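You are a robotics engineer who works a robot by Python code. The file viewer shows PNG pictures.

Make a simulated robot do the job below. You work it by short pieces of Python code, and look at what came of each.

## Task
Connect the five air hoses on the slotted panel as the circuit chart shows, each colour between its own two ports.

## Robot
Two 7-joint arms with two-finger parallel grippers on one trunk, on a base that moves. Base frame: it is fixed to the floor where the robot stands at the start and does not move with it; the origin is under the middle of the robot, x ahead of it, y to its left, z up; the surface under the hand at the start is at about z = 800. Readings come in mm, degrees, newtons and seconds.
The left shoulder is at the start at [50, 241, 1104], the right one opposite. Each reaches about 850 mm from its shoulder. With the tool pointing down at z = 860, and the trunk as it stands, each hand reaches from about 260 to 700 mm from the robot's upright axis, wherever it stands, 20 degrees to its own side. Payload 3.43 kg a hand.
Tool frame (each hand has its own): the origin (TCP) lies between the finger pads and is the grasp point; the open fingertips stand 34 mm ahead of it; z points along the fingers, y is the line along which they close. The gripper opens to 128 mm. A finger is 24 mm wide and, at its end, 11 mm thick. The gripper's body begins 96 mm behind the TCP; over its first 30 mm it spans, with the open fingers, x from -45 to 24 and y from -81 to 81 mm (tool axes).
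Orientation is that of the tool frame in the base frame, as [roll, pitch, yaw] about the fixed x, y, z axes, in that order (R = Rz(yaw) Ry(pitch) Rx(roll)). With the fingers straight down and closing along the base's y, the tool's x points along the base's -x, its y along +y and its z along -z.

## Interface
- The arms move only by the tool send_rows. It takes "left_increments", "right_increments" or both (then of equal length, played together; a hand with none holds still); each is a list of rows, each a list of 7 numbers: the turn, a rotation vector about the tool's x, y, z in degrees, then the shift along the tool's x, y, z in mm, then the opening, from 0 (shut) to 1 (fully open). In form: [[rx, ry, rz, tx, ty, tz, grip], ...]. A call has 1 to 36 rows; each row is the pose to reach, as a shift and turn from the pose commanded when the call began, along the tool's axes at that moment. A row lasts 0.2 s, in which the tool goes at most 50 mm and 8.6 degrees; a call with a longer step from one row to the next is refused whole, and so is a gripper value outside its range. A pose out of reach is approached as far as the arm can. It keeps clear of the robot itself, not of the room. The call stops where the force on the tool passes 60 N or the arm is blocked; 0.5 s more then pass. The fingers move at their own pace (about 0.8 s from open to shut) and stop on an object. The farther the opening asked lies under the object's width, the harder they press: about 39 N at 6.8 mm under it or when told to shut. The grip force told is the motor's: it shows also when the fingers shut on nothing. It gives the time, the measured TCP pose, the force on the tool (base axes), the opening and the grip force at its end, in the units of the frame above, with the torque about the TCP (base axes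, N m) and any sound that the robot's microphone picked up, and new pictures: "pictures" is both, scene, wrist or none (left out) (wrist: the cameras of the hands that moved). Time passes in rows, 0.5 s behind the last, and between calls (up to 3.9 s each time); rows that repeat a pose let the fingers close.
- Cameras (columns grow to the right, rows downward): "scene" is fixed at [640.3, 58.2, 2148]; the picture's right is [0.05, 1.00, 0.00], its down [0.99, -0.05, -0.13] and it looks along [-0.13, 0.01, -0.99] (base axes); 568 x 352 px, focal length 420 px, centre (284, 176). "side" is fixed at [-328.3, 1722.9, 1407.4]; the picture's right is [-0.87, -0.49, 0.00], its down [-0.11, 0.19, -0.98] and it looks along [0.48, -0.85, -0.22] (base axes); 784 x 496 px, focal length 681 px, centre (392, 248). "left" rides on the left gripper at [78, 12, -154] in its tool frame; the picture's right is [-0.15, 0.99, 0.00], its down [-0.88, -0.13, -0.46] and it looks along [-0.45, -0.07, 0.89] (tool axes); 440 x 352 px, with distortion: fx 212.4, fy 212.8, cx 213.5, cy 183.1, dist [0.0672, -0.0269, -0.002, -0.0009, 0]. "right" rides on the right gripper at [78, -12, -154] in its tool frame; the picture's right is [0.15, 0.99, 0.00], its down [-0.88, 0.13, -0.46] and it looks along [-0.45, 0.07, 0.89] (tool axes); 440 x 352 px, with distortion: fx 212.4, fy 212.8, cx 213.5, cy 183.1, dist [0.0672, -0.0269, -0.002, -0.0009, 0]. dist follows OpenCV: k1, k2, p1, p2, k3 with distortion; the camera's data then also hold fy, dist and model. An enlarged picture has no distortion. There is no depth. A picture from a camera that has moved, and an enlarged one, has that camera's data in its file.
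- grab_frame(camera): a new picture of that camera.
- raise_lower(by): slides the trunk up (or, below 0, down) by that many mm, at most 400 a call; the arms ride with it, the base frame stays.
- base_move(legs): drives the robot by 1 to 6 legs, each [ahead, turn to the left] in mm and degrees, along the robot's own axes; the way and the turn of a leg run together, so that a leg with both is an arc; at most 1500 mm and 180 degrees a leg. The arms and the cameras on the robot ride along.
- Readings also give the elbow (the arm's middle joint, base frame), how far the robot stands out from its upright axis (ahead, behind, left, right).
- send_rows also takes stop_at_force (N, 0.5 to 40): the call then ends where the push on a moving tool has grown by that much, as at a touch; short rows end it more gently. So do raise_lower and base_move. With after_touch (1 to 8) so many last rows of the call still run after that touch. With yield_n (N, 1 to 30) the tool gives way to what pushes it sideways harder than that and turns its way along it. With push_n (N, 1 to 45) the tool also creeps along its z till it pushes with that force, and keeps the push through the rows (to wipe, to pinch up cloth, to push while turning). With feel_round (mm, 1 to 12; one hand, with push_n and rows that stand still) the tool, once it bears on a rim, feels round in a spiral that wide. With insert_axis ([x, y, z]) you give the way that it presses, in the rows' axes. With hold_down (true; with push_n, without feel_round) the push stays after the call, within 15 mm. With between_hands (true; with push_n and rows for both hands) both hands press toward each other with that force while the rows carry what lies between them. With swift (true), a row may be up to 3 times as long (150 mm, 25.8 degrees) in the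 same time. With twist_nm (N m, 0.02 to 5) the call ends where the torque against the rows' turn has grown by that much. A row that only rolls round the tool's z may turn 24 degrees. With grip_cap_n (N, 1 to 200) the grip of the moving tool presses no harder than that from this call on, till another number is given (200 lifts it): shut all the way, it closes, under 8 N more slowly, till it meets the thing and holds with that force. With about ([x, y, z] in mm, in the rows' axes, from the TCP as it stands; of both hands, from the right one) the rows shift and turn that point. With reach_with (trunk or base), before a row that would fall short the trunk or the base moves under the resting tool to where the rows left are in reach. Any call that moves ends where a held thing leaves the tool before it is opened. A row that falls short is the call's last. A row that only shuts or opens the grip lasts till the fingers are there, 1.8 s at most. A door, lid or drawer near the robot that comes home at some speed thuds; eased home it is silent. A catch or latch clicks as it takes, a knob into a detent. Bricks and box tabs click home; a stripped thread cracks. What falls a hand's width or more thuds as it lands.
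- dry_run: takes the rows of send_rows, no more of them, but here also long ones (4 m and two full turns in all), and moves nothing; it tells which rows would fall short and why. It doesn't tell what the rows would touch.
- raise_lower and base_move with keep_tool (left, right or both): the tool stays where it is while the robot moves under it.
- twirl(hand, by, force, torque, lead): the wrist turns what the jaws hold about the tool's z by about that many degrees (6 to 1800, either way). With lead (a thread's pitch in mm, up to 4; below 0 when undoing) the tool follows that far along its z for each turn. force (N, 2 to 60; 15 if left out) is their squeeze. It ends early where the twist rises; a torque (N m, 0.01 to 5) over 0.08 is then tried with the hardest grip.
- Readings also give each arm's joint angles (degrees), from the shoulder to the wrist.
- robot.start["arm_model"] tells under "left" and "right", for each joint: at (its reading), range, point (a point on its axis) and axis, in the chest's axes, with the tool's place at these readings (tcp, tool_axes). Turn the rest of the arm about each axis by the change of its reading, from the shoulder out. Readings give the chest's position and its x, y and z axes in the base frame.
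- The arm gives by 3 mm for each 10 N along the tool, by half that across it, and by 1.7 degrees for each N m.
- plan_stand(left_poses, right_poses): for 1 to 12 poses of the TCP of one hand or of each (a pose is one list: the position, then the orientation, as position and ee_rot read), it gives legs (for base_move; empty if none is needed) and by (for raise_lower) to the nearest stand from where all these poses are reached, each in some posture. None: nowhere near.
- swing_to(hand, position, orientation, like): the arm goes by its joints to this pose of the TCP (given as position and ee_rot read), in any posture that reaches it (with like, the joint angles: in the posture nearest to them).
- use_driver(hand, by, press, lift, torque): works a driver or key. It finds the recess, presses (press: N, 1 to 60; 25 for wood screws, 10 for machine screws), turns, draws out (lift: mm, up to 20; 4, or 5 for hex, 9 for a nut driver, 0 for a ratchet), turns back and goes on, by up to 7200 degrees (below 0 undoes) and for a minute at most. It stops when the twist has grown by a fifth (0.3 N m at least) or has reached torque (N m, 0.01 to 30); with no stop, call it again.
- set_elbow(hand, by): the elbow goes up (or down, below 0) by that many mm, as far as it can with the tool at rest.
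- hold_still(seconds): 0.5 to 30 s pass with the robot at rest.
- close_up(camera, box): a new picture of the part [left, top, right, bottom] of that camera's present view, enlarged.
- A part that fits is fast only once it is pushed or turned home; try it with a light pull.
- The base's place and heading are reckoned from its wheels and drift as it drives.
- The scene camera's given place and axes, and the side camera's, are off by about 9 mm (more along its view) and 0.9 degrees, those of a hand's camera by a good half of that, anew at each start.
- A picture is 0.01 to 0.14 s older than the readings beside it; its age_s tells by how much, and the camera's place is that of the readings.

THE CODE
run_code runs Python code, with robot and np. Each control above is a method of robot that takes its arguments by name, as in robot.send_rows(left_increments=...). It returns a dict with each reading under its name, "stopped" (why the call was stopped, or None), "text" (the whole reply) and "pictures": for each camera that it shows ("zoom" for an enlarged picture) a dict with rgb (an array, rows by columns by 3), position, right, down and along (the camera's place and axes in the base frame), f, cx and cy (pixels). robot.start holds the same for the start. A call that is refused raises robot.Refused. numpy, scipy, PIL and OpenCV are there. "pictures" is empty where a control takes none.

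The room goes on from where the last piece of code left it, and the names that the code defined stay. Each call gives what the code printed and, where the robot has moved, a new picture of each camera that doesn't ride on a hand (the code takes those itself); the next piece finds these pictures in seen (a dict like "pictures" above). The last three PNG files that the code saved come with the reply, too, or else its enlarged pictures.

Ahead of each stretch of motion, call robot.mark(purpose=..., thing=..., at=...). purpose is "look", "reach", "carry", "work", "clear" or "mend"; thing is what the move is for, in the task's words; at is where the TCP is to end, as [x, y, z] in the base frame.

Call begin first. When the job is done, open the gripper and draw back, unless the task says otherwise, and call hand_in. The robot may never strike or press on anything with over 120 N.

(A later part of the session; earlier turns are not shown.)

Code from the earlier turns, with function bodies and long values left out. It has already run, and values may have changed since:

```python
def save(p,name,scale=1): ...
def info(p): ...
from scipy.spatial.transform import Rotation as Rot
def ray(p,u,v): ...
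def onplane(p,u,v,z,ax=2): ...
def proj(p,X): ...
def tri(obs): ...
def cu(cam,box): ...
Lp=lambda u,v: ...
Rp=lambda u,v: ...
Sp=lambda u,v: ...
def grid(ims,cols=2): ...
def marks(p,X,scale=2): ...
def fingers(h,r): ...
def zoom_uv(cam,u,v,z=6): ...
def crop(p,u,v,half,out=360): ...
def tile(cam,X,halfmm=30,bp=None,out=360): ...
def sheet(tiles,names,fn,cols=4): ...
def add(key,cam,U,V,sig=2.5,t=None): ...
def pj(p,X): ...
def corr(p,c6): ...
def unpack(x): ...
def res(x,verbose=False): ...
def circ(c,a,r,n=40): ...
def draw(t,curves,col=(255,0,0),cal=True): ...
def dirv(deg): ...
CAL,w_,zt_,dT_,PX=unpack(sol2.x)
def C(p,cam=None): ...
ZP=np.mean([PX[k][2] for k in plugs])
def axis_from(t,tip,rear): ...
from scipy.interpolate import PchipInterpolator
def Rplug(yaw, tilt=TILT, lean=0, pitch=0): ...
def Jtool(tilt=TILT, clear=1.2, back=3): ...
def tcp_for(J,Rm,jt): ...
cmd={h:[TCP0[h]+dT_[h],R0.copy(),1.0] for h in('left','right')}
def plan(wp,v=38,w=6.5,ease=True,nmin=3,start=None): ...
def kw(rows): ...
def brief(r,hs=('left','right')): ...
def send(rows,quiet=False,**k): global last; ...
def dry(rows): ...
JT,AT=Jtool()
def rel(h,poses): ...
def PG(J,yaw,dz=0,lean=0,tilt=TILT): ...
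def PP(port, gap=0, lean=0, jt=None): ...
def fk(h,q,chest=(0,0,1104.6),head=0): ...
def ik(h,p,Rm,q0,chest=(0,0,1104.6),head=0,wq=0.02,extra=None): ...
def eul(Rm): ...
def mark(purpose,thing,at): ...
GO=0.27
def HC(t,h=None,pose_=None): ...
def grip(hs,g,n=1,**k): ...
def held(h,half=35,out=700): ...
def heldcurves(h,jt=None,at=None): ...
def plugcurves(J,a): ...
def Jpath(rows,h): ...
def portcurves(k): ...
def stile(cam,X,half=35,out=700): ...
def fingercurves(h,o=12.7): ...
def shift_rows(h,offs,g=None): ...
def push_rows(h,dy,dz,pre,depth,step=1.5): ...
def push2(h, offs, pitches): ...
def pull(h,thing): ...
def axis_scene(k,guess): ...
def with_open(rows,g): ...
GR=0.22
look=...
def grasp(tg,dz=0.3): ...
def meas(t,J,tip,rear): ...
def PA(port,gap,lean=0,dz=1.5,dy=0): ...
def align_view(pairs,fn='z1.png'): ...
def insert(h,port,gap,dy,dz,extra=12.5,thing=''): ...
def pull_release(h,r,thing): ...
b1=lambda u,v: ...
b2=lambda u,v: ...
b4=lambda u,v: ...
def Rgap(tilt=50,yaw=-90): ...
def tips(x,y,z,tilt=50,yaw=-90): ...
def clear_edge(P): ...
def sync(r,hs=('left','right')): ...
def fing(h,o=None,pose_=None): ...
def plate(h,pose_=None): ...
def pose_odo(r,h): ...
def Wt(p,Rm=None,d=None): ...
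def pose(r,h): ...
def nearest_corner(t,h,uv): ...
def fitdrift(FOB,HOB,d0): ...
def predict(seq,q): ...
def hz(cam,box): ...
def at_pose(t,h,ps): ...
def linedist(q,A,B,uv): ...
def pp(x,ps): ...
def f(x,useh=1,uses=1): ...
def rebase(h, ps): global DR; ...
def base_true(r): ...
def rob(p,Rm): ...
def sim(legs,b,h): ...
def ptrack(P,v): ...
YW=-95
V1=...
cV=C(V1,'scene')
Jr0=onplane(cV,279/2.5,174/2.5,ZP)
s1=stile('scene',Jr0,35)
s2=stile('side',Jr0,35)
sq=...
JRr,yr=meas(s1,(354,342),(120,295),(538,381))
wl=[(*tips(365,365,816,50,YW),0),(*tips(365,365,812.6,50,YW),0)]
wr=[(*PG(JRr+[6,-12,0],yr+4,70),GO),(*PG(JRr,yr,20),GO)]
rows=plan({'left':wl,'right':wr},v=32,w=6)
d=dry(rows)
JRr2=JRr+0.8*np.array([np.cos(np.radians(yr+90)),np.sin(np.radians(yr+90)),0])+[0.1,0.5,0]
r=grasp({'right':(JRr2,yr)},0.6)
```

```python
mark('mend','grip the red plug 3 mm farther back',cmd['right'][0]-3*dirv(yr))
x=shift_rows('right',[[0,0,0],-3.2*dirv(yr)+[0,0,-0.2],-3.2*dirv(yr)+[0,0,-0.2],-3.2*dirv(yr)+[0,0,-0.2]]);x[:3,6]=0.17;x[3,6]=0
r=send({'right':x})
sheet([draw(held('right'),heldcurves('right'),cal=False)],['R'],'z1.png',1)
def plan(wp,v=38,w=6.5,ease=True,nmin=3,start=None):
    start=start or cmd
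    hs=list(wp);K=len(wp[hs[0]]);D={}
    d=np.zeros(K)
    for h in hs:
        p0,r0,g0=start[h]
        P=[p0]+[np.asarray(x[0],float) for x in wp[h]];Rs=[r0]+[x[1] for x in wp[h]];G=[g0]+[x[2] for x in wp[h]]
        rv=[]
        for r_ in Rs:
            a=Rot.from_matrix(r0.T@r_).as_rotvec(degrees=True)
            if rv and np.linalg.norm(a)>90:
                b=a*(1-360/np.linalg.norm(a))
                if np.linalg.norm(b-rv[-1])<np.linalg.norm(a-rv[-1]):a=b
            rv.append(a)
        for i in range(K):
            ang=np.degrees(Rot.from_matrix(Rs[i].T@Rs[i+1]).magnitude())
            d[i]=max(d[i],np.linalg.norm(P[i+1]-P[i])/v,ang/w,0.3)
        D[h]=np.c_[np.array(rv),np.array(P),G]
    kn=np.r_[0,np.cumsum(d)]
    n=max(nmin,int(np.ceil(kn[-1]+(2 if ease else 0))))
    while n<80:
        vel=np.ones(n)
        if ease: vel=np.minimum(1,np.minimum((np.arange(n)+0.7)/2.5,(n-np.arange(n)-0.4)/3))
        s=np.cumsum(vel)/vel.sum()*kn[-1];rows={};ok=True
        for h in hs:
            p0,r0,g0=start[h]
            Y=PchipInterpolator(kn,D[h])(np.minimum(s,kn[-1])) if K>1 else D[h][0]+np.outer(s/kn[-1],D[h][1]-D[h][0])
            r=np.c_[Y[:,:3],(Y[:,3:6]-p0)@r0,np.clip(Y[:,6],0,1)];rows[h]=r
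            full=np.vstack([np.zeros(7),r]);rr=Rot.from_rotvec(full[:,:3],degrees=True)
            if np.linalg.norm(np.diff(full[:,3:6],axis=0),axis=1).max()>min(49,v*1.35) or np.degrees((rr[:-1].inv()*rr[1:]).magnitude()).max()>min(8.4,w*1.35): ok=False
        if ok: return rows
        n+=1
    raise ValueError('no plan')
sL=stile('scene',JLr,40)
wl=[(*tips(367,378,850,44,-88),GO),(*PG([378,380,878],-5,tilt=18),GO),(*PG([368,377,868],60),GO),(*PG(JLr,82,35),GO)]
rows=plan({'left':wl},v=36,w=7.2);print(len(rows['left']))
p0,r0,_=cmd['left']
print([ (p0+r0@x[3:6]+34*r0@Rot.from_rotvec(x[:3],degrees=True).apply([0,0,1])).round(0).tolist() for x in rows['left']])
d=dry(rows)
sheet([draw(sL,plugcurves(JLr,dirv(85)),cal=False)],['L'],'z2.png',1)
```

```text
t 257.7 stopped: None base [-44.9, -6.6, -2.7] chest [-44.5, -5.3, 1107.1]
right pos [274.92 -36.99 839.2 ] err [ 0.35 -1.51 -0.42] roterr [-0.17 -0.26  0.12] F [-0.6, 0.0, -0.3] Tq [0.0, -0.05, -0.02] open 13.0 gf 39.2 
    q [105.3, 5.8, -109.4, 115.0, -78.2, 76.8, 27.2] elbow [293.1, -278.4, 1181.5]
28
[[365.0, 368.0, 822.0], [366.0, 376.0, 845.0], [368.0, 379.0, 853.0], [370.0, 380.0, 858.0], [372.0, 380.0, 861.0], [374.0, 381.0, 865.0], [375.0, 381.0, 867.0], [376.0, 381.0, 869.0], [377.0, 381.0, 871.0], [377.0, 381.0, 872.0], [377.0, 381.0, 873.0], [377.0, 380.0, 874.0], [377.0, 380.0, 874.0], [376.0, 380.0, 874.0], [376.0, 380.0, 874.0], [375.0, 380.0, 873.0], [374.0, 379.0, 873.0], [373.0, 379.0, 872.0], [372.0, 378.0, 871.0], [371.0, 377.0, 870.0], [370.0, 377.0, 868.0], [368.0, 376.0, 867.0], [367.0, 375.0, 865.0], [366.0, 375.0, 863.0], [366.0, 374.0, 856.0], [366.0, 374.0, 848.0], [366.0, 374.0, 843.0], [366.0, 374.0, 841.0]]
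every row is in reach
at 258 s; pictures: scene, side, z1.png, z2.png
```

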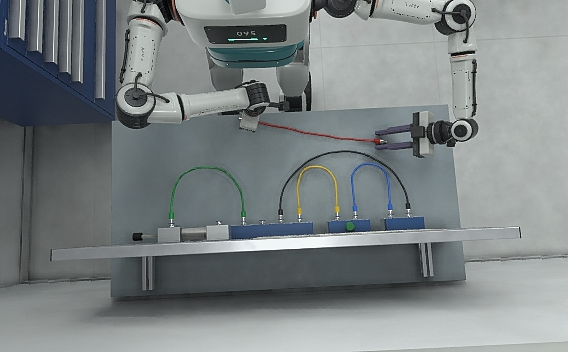

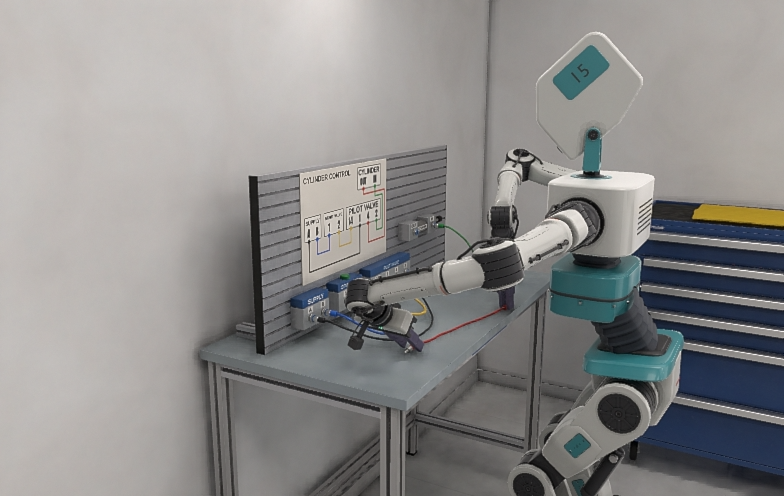

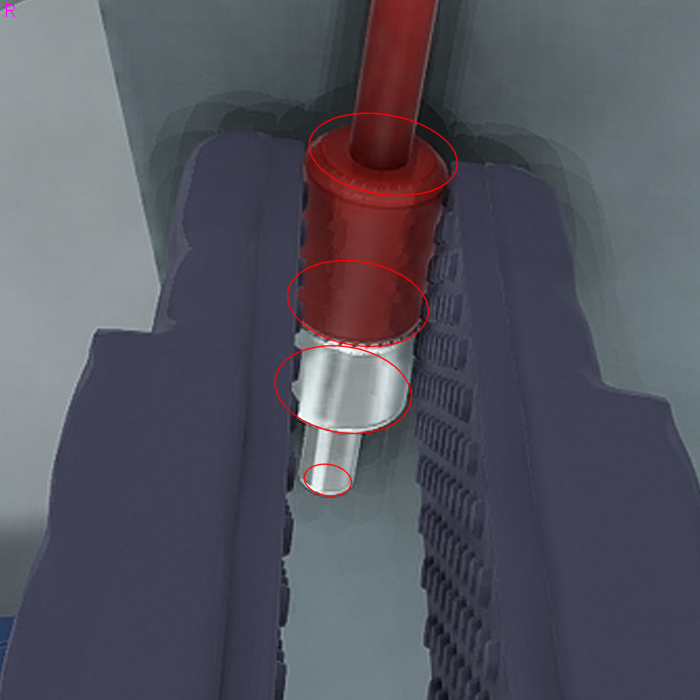

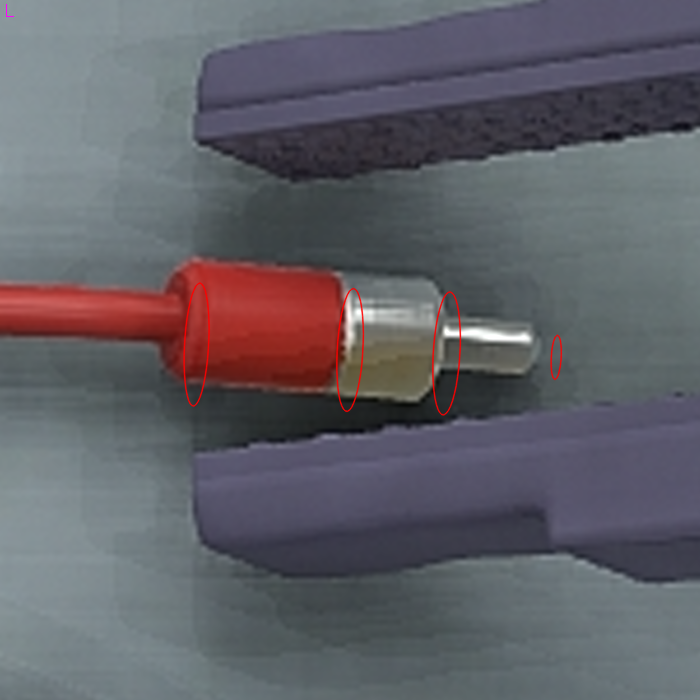

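```python
JLr,yl=meas(sL,(334,333),(538,351),(178,316))
wl=[(*tips(367,378,850,44,-88),GO),(*PG([378,380,878],-5,tilt=18),GO),(*PG([367,376,868],60),GO),(*PG(JLr,yl,22),GO)]
rows=plan({'left':wl},v=36,w=7.2);print(len(rows['left']))
d=dry(rows)
if 'every row' in d['text']:
    mark('reach','first plug of the red hose, from the hose side',PG(JLr,yl)[0])
    r=send(rows)
    tl=look('left',JLr,yl,35)
    sheet([draw(tl,plugcurves(JLr,dirv(yl)),cal=False)],['L'],'z2.png',1)
```

```text
J [363.93 374.34 809.54] yaw 81.4 len 41.1
28
every row is in reach
t 263.7 stopped: None base [-44.9, -6.6, -2.7] chest [-44.0, -7.5, 1110.1]
left pos [361.05 365.19 862.3 ] err [-1.64 -1.01  1.08] roterr [0.14 0.28 0.18] F [0.0, -0.3, -0.5] Tq [0.0, -0.01, 0.02] open 34.8 gf 0.2 
    q [51.2, 74.7, -49.8, 122.6, 75.1, -103.2, 125.3] elbow [116.5, 523.6, 1059.7]
at 264 s; pictures: scene, side, z2.png
```

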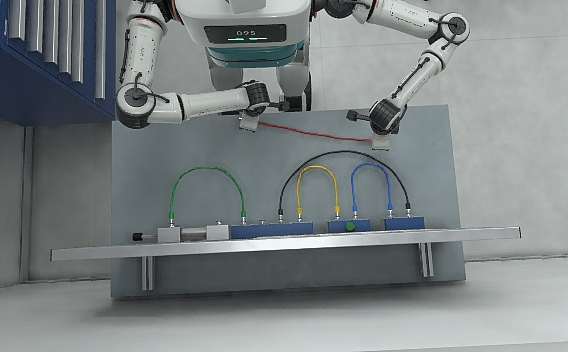

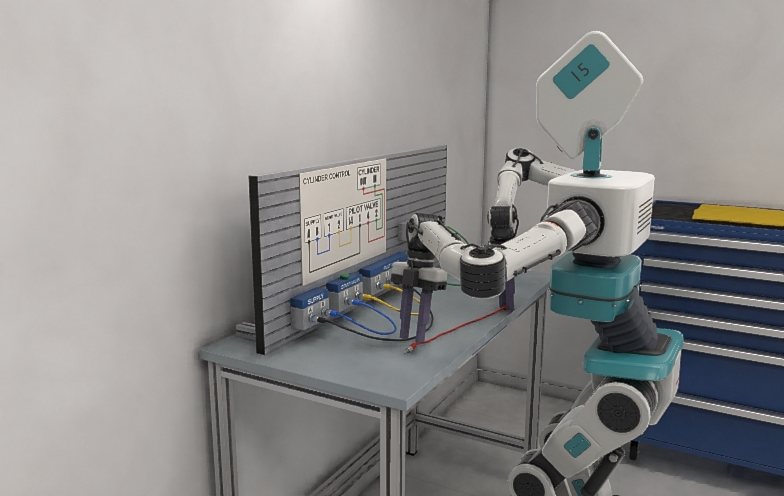

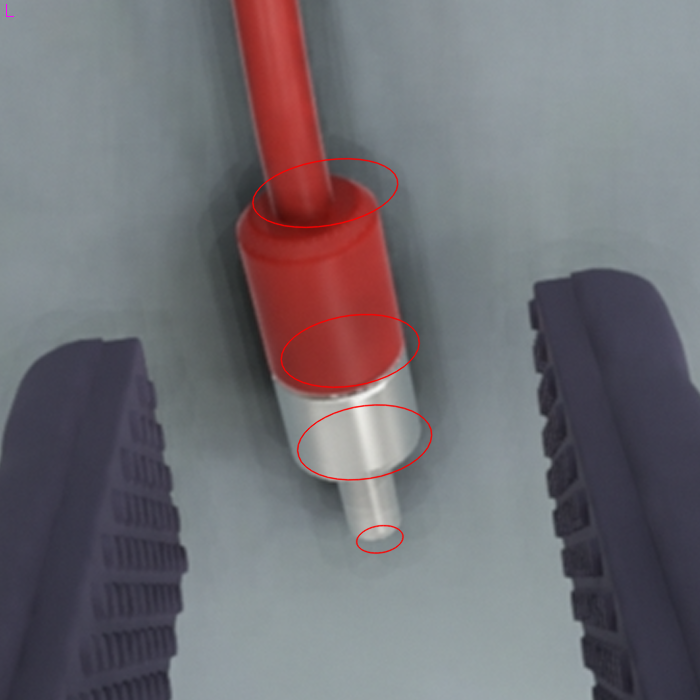

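```python
s2=stile('side',JLr,35);s3=stile('side',JLr+[0,-60,0],100);s1=stile('scene',JLr,40)
sheet([draw(s2,plugcurves(JLr,dirv(yl)),cal=False),s2,s3,s1],['side','side','side wide','scene'],'z1.png',2)
```

```text
at 264 s; pictures: z1.png
```

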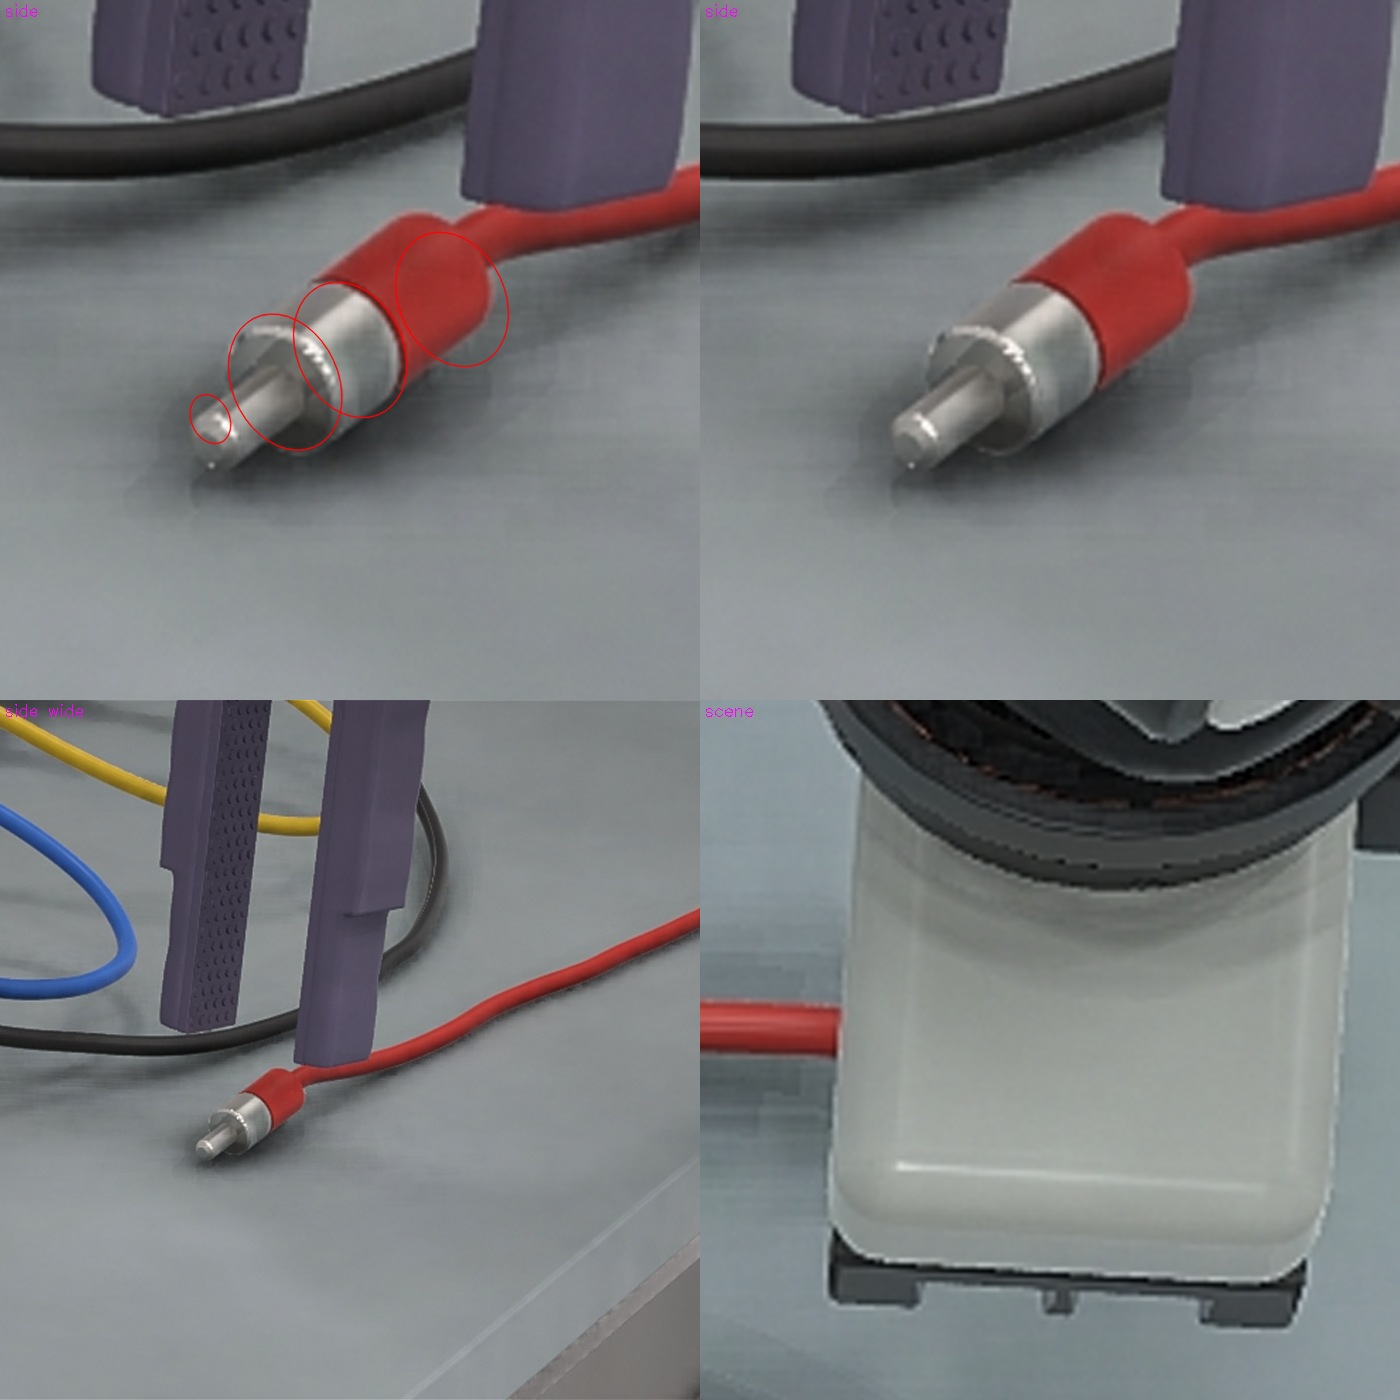

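```python
tip3=tri([(tl,376,528),(s2,212,440)]);J3=tri([(tl,338,364),(s2,352,345)]);re3=tri([(tl,303,218),(s2,432,275)]);print(tip3,J3,re3)
a=tip3[0]-re3[0];pit=np.degrees(np.arcsin(a[2]/np.linalg.norm(a)));yl=np.degrees(np.arctan2(a[1],a[0]));print(np.linalg.norm(a),pit,yl)
a/=np.linalg.norm(a);J3m=(J3[0]+tip3[0]-23.5*a+re3[0]+17.5*a)/3;print(J3m)
sheet([draw(tl,plugcurves(J3m,a),cal=False),draw(s2,plugcurves(J3m,a),cal=False)],['hand','side'],'z1.png',2)
```

```text
(array([367.57, 397.41, 807.35]), [0.2, 0.2]) (array([364.56, 374.58, 810.38]), [0.9, 0.9]) (array([363.55, 357.66, 812.04]), [0.3, 0.3])
40.22890714830709 -6.687418042063967 84.23131980793865
[365.03 374.57 810.16]
at 264 s; pictures: z1.png
```

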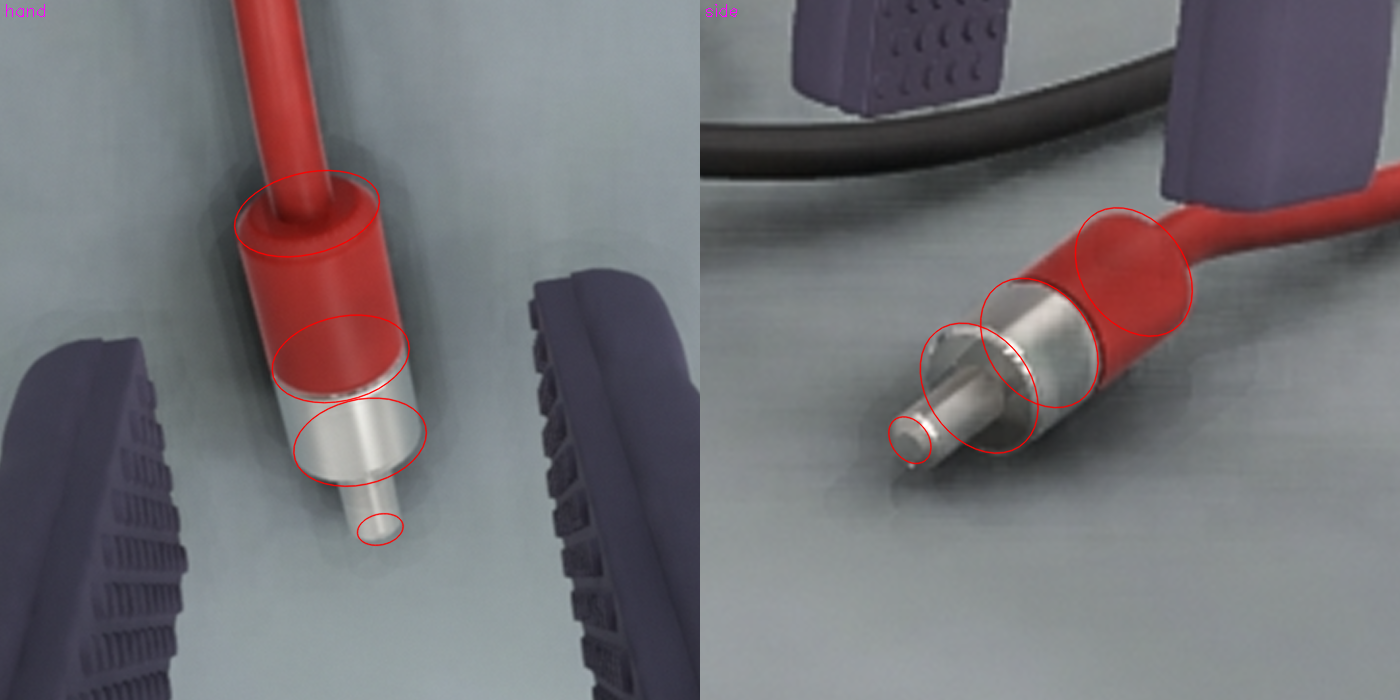

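```python
Rg=Rplug(yl,pitch=pit);pg=tcp_for(J3m+[0,-0.3,-0.5],Rg,JT)
r=send(plan({'left':[(pg,Rg,GO)]},v=6,w=2),stop_at_force=4)
if not r['stopped']:
    r=grip(('left',),0)
    sheet([draw(held('left'),heldcurves('left'),cal=False)],['L'],'z1.png',1)
    LL,LR=-14,14
    wl=[(*PG([366,362,858],76),0),(*PG([410,215,915],50),0),(*PG([485,50,915],18,lean=-8),0),(*PA('P4',30,LL,dz=12,dy=2),0),(*PA('P4',6,LL,dz=1.2),0)]
    wr=[(*PG([285,-50,858],-96),0),(*PG([350,-120,940],-66),0),(*PG([460,-145,985],-24,lean=8),0),(*PA('OUT',30,LR,dz=5,dy=-3),0),(*PA('OUT',6,LR,dz=1.2),0)]
    rows=plan({'left':wl,'right':wr},v=36,w=6.5);print(len(rows['left']))
    print(np.linalg.norm(Jpath(rows,'left')-Jpath(rows,'right'),axis=1).round(0))
    d=dry(rows)
```

```text
t 265.4 stopped: None base [-44.9, -6.6, -2.7] chest [-44.0, -7.4, 1110.1]
left pos [363.56 368.66 839.8 ] err [-0.99 -0.92 -0.29] roterr [ 0.11  0.19 -0.21] F [-0.3, -0.3, 0.0] Tq [-0.01, 0.0, -0.01] open 34.8 gf 0.0 
    q [47.2, 77.8, -49.5, 118.8, 79.2, -94.6, 123.0] elbow [100.0, 526.6, 1064.0]
t 266.2 stopped: None base [-44.9, -6.6, -2.7] chest [-44.0, -7.4, 1110.1]
left pos [363.66 368.56 839.9 ] err [-0.89 -1.02 -0.19] roterr [ 0.11  0.19 -0.21] F [0.4, -0.6, 0.2] Tq [-0.02, 0.0, -0.03] open 12.9 gf 39.2 
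    q [47.2, 77.8, -49.5, 118.8, 79.2, -94.6, 123.0] elbow [100.0, 526.6, 1064.0]
21
[427. 425. 418. 406. 391. 374. 355. 336. 317. 297. 278. 259. 240. 222. 204. 185. 169. 160. 158. 159. 159.]
every row is in reach
at 266 s; pictures: scene, side, z1.png
```

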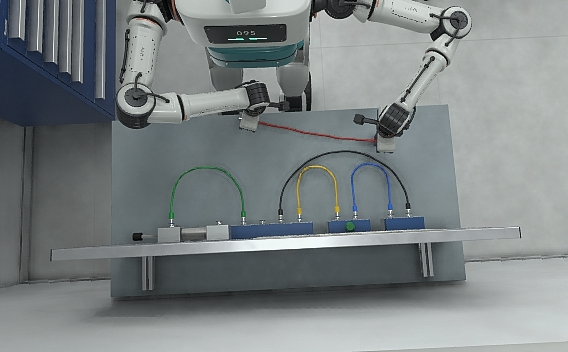

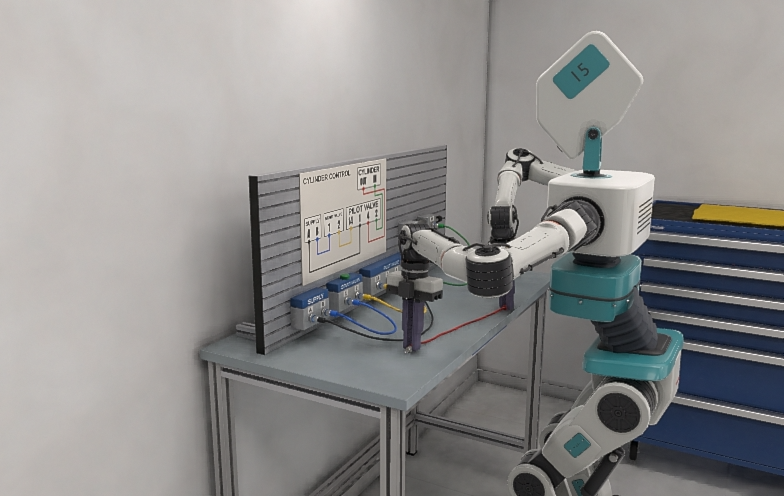

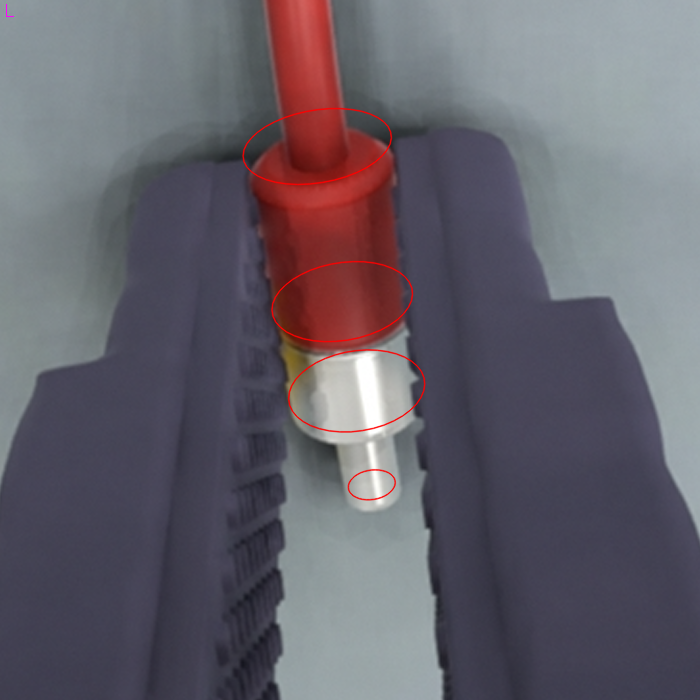

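```python
wl[-1]=(*PA('P4',7.5,LL,dz=0.8),0)
rows=plan({'left':wl,'right':wr},v=36,w=6.5)
mark('carry','red hose to pilot valve 4 and cylinder OUT',PA('P4',7,LL)[0])
r=send(rows)
ts=align_view([('left','P4'),('right','OUT')])
sheet([stile('scene',PX['P4']-[12,0,0],30),stile('scene',PX['OUT']-[12,0,0],30)],['P4','OUT'],'z2.png',2)
```

```text
t 270.9 stopped: None base [-44.9, -6.6, -2.7] chest [-45.2, -4.7, 1106.4]
left pos [553.68   0.56 889.4 ] err [-3.81  0.48 -1.4 ] roterr [-0.09 -0.   -0.15] F [0.7, 0.4, -0.1] Tq [0.01, -0.02, 0.01] open 12.9 gf 39.3 
    q [83.9, 18.5, -79.1, 77.3, 80.8, -80.3, 60.3] elbow [322.5, 296.8, 1080.2]
right pos [ 559.08 -127.34 1005.3 ] err [-0.47 -1.5   0.51] roterr [-0.22 -0.29  0.12] F [0.1, 0.7, -0.8] Tq [-0.03, -0.01, -0.03] open 13.0 gf 39.0 
    q [103.0, 28.0, -87.8, 75.6, -79.1, 83.7, -131.5] elbow [261.4, -391.8, 1172.3]
at 271 s; pictures: scene, side, z1.png, z2.png
```

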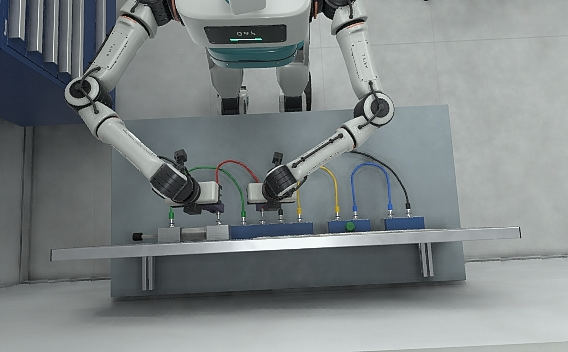

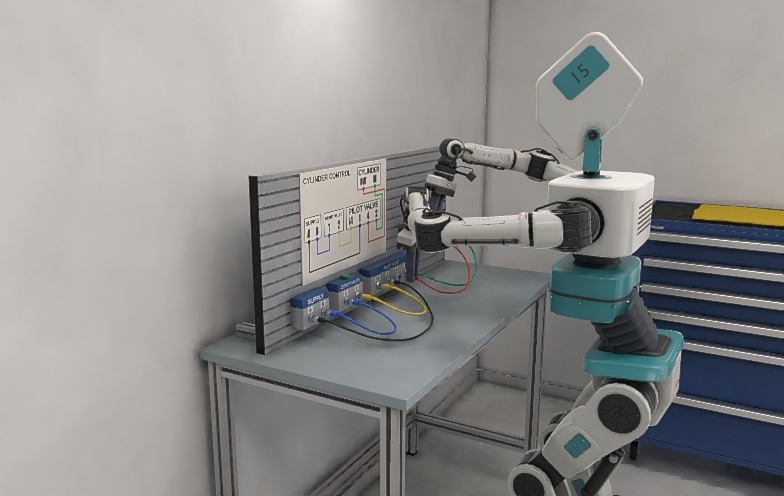

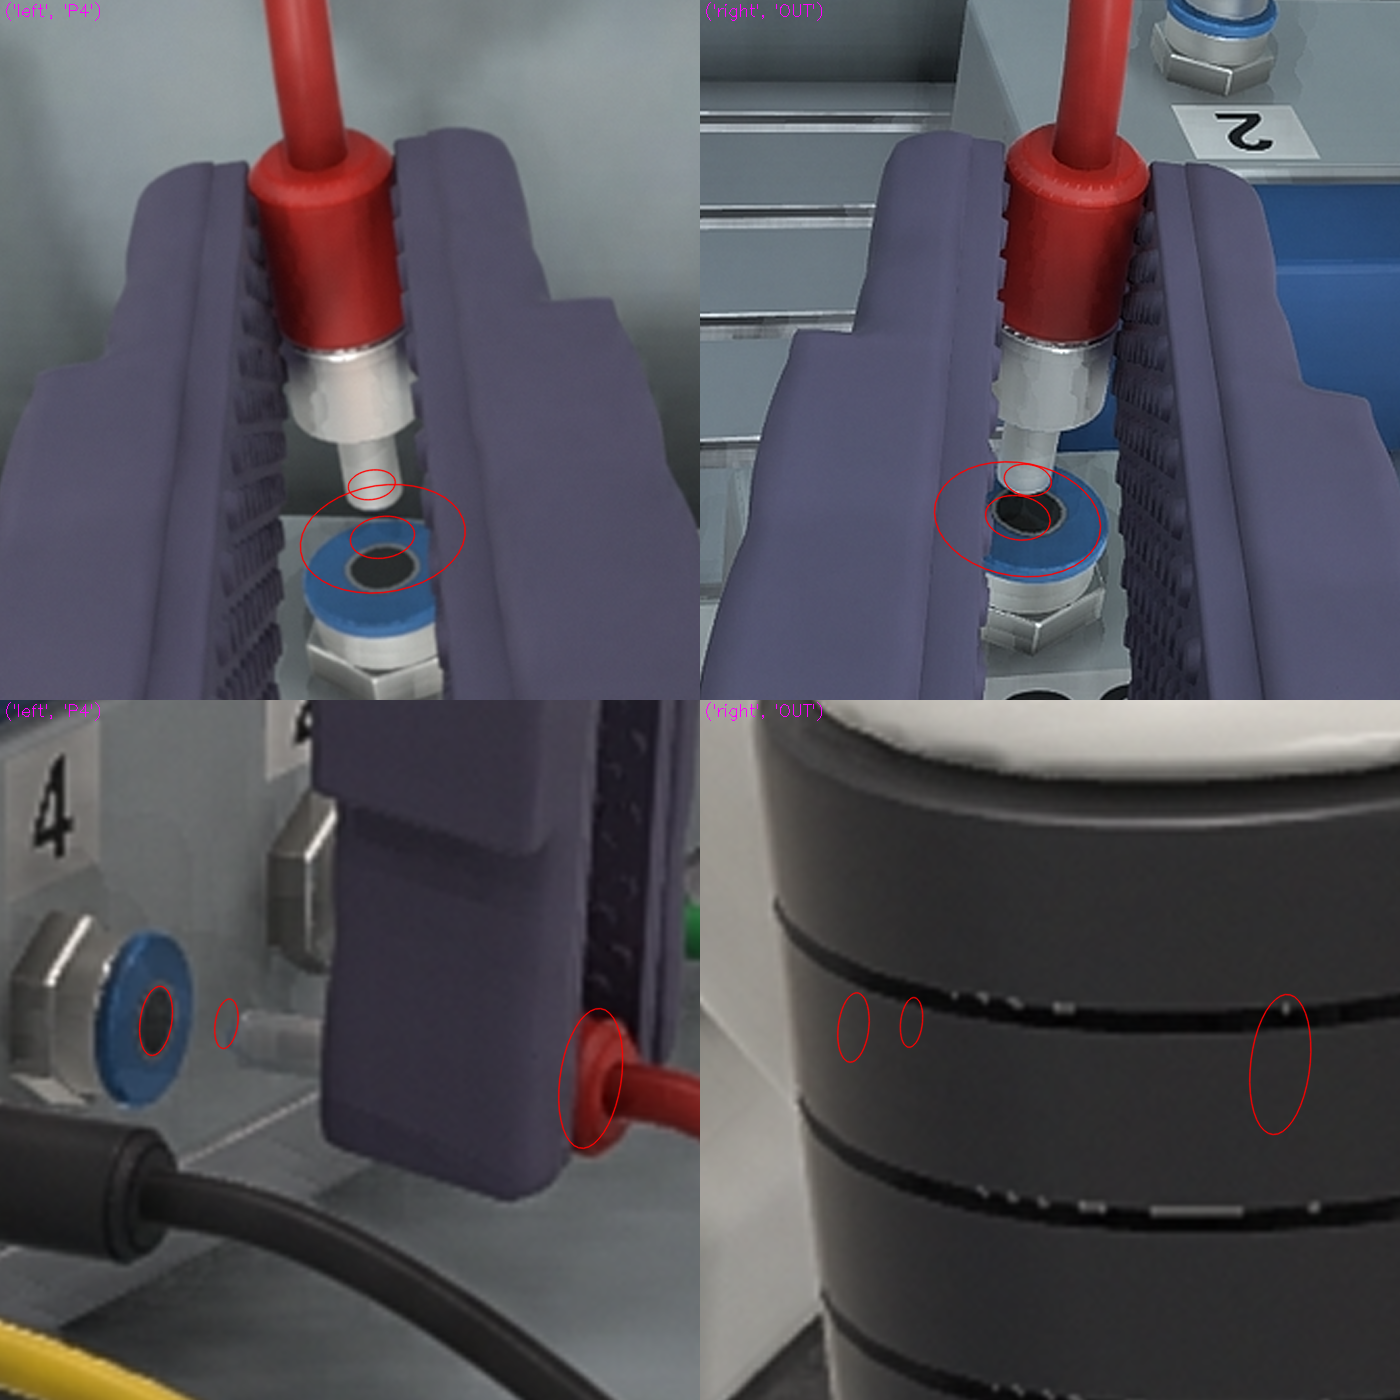

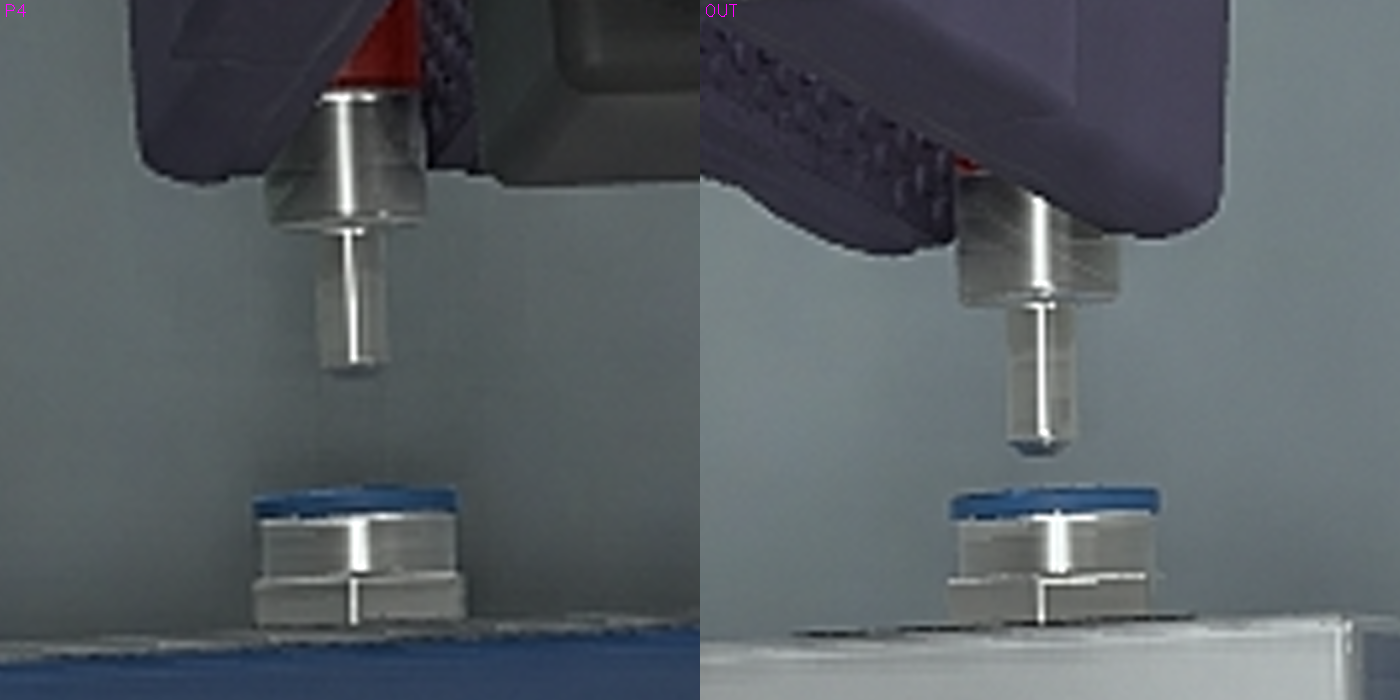

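```python
r=insert('left','P4',9.7,-0.1,0.3,thing='red hose plug into pilot port 4')
print(r['left_contact_force'],r['right_contact_force'])
t1=stile('scene',PX['P4']-[12,0,0],30);t2=stile('side',PX['P4']-[12,0,0],30)
sheet([t1,t2],['P4 scene','P4 side'],'z1.png',2)
```

```text
t 274.5 stopped: None base [-45.1, -6.5, -2.7] chest [-47.7, -5.3, 1107.3]
left pos [577.09   0.42 890.8 ] err [-14.15   0.43  -0.01] roterr [ 0.69  2.33 -0.4 ] F [-28.7, 6.1, 2.0] Tq [0.18, 0.68, -0.01] open 12.9 gf 39.2 
    q [84.3, 14.5, -78.7, 68.0, 81.3, -80.8, 54.5] elbow [324.0, 274.8, 1082.2]
heard snap
[-28.7, 6.1, 2.0] [-0.3, 0.2, -0.4]
at 275 s; pictures: scene, side, z1.png
```

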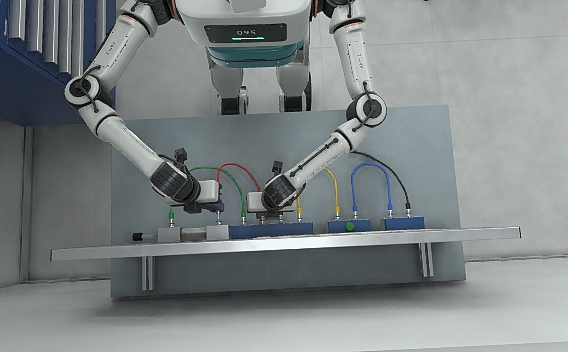

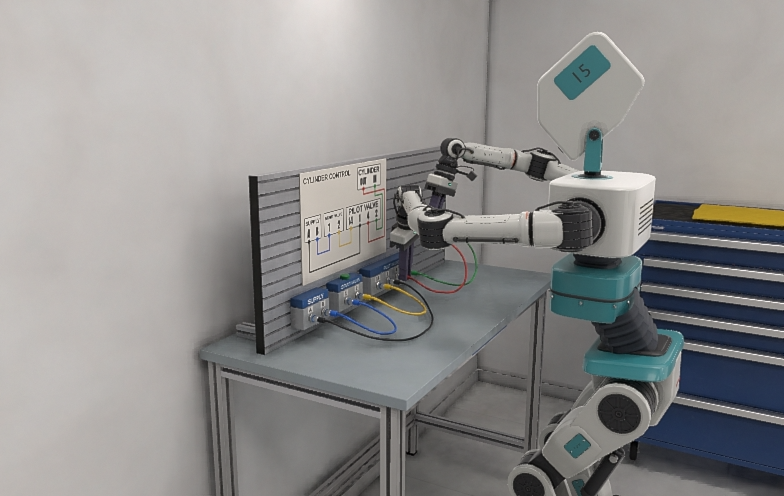

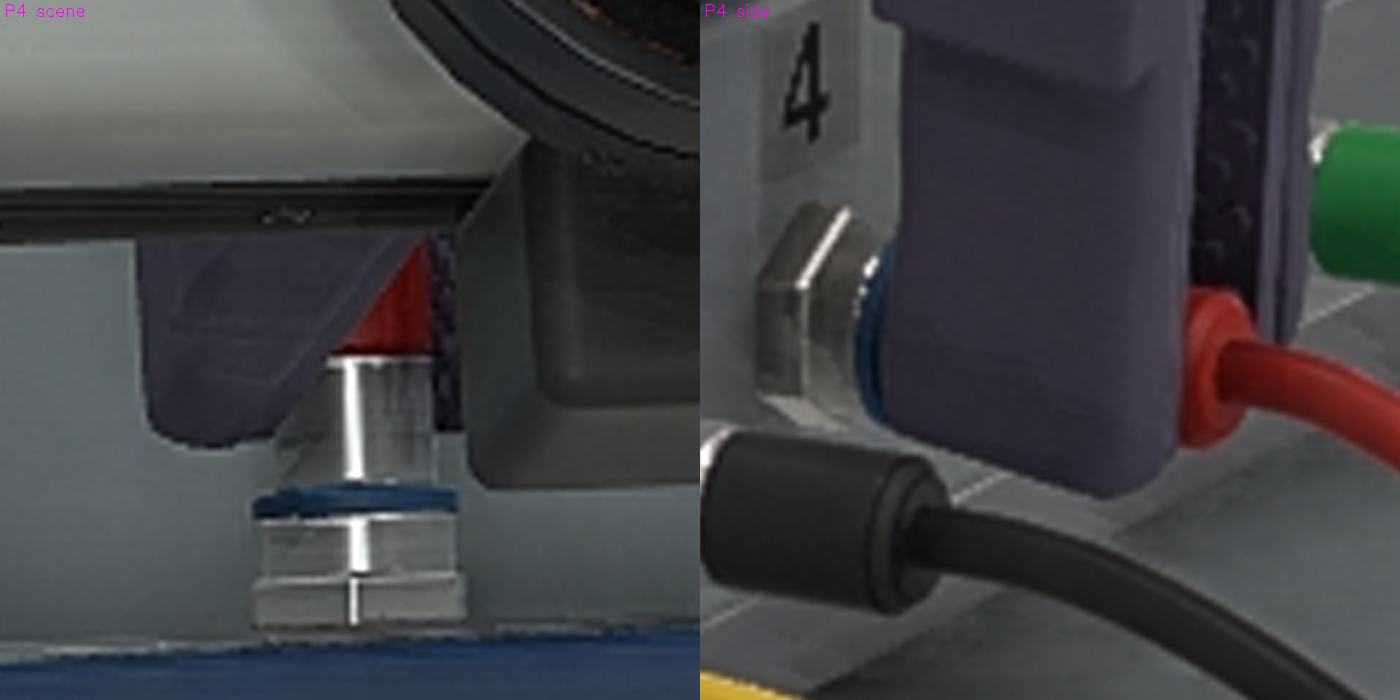

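```python
def pull_release2(h,r,thing,more=6.0):
    lag=abs(r[h+'_contact_force'][0])*0.45
    mark('work',thing,cmd[h][0]-[lag+more,0,0])
    r=send({h:push2(h,[[-lag/2,0,0],[-lag,0,0],[-lag-more,0,0]],[-0.9,-1.9,-2.6])})
    ok=r[h+'_contact_force'][0]>3.0
    if ok:
        mark('clear',thing.replace('light pull on ',''),cmd[h][0])
        r2=grip((h,),GR,quiet=True)
    print('holds',ok);return ok
ok=pull_release2('left',r,'light pull on red hose plug in pilot port 4',5.8)
t1=stile('scene',PX['P4']-[12,0,0],30);t2=stile('scene',PX['OUT']-[12,0,0],30)
t3=draw(held('right'),heldcurves('right')[3:]+portcurves('OUT'),cal=False)
t4=stile('side',PX['OUT']-[22,0,0],35)
sheet([t1,t2,t3,t4],['P4 scene','OUT scene','right hand','OUT side'],'z1.png',2)
```

```text
t 275.4 stopped: None base [-44.5, -6.6, -2.7] chest [-43.8, -6.3, 1107.1]
left pos [576.89   0.51 890.7 ] err [ 3.06  0.53 -0.49] roterr [-0.   -0.4   0.27] F [7.6, -0.5, -2.9] Tq [0.0, -0.11, 0.01] open 12.9 gf 38.6 
    q [84.0, 15.7, -78.0, 70.1, 80.8, -80.6, 56.2] elbow [323.3, 282.6, 1080.0]
holds True
at 277 s; pictures: scene, side, z1.png
```

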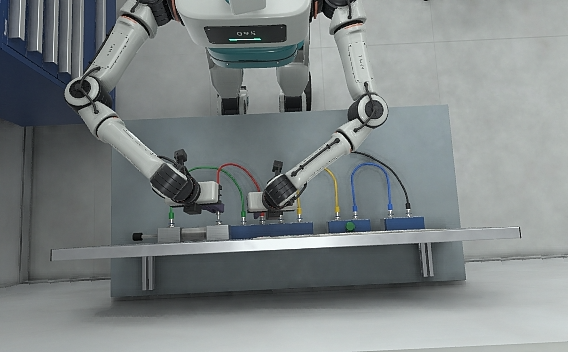

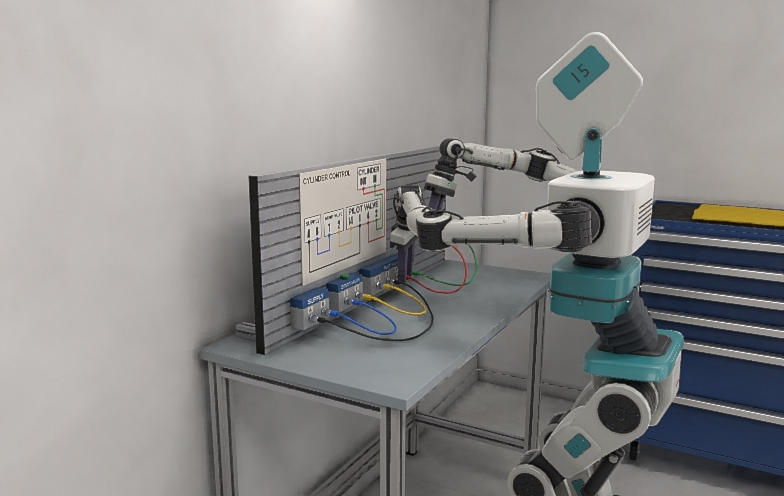

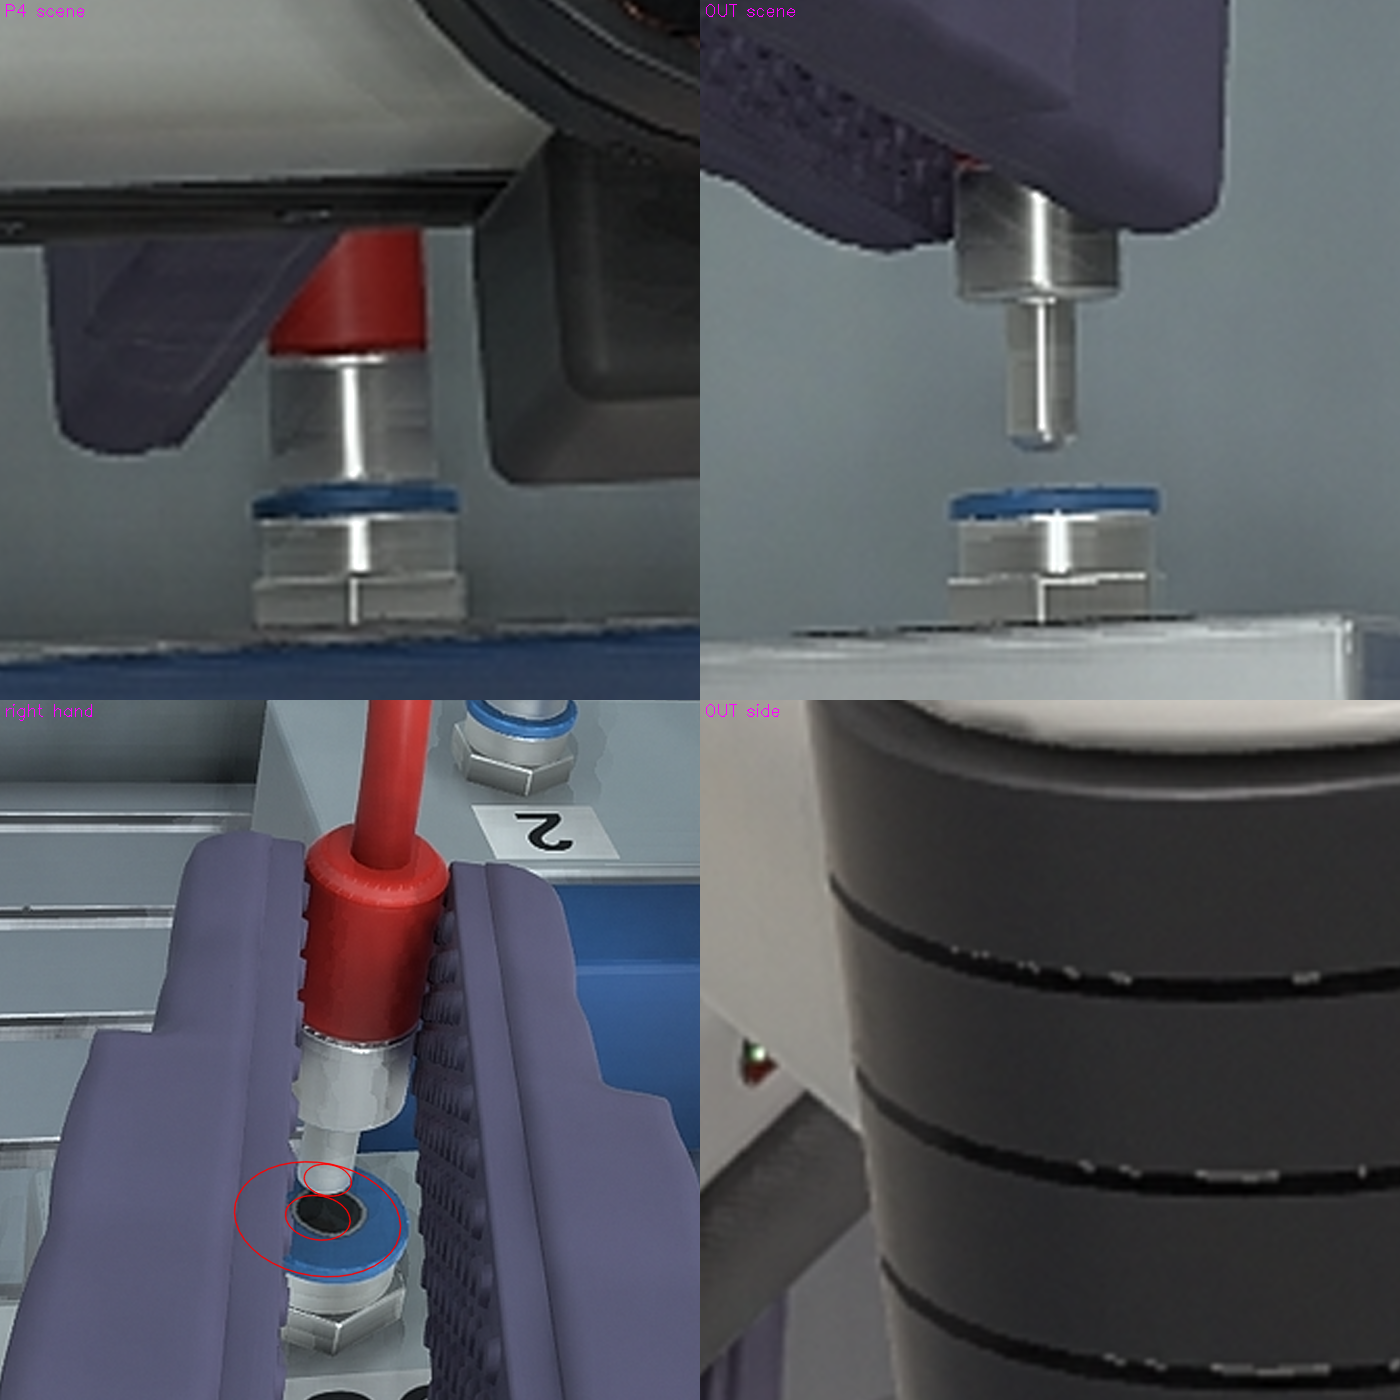

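```python
r=insert('right','OUT',3.3,1.2,0.0,thing='red hose plug into cylinder OUT port')
print(r['left_contact_force'],r['right_contact_force'])
t1=stile('scene',PX['OUT']-[12,0,0],30)
t3=held('right')
sheet([t1,t3],['OUT scene','right hand'],'z1.png',2)
```

```text
t 280.6 stopped: None base [-45.1, -6.6, -2.7] chest [-48.9, -6.6, 1108.0]
right pos [ 576.57 -126.95 1006.1 ] err [-10.33  -2.31   1.6 ] roterr [-0.7   1.93  0.22] F [-23.7, -4.8, 1.8] Tq [-0.15, 0.8, 0.06] open 13.0 gf 39.2 
    q [102.6, 24.2, -87.9, 68.2, -79.2, 84.7, -135.3] elbow [267.2, -373.9, 1170.1]
heard snap
[-0.5, 0.2, 0.1] [-23.7, -4.8, 1.8]
at 281 s; pictures: scene, side, z1.png
```

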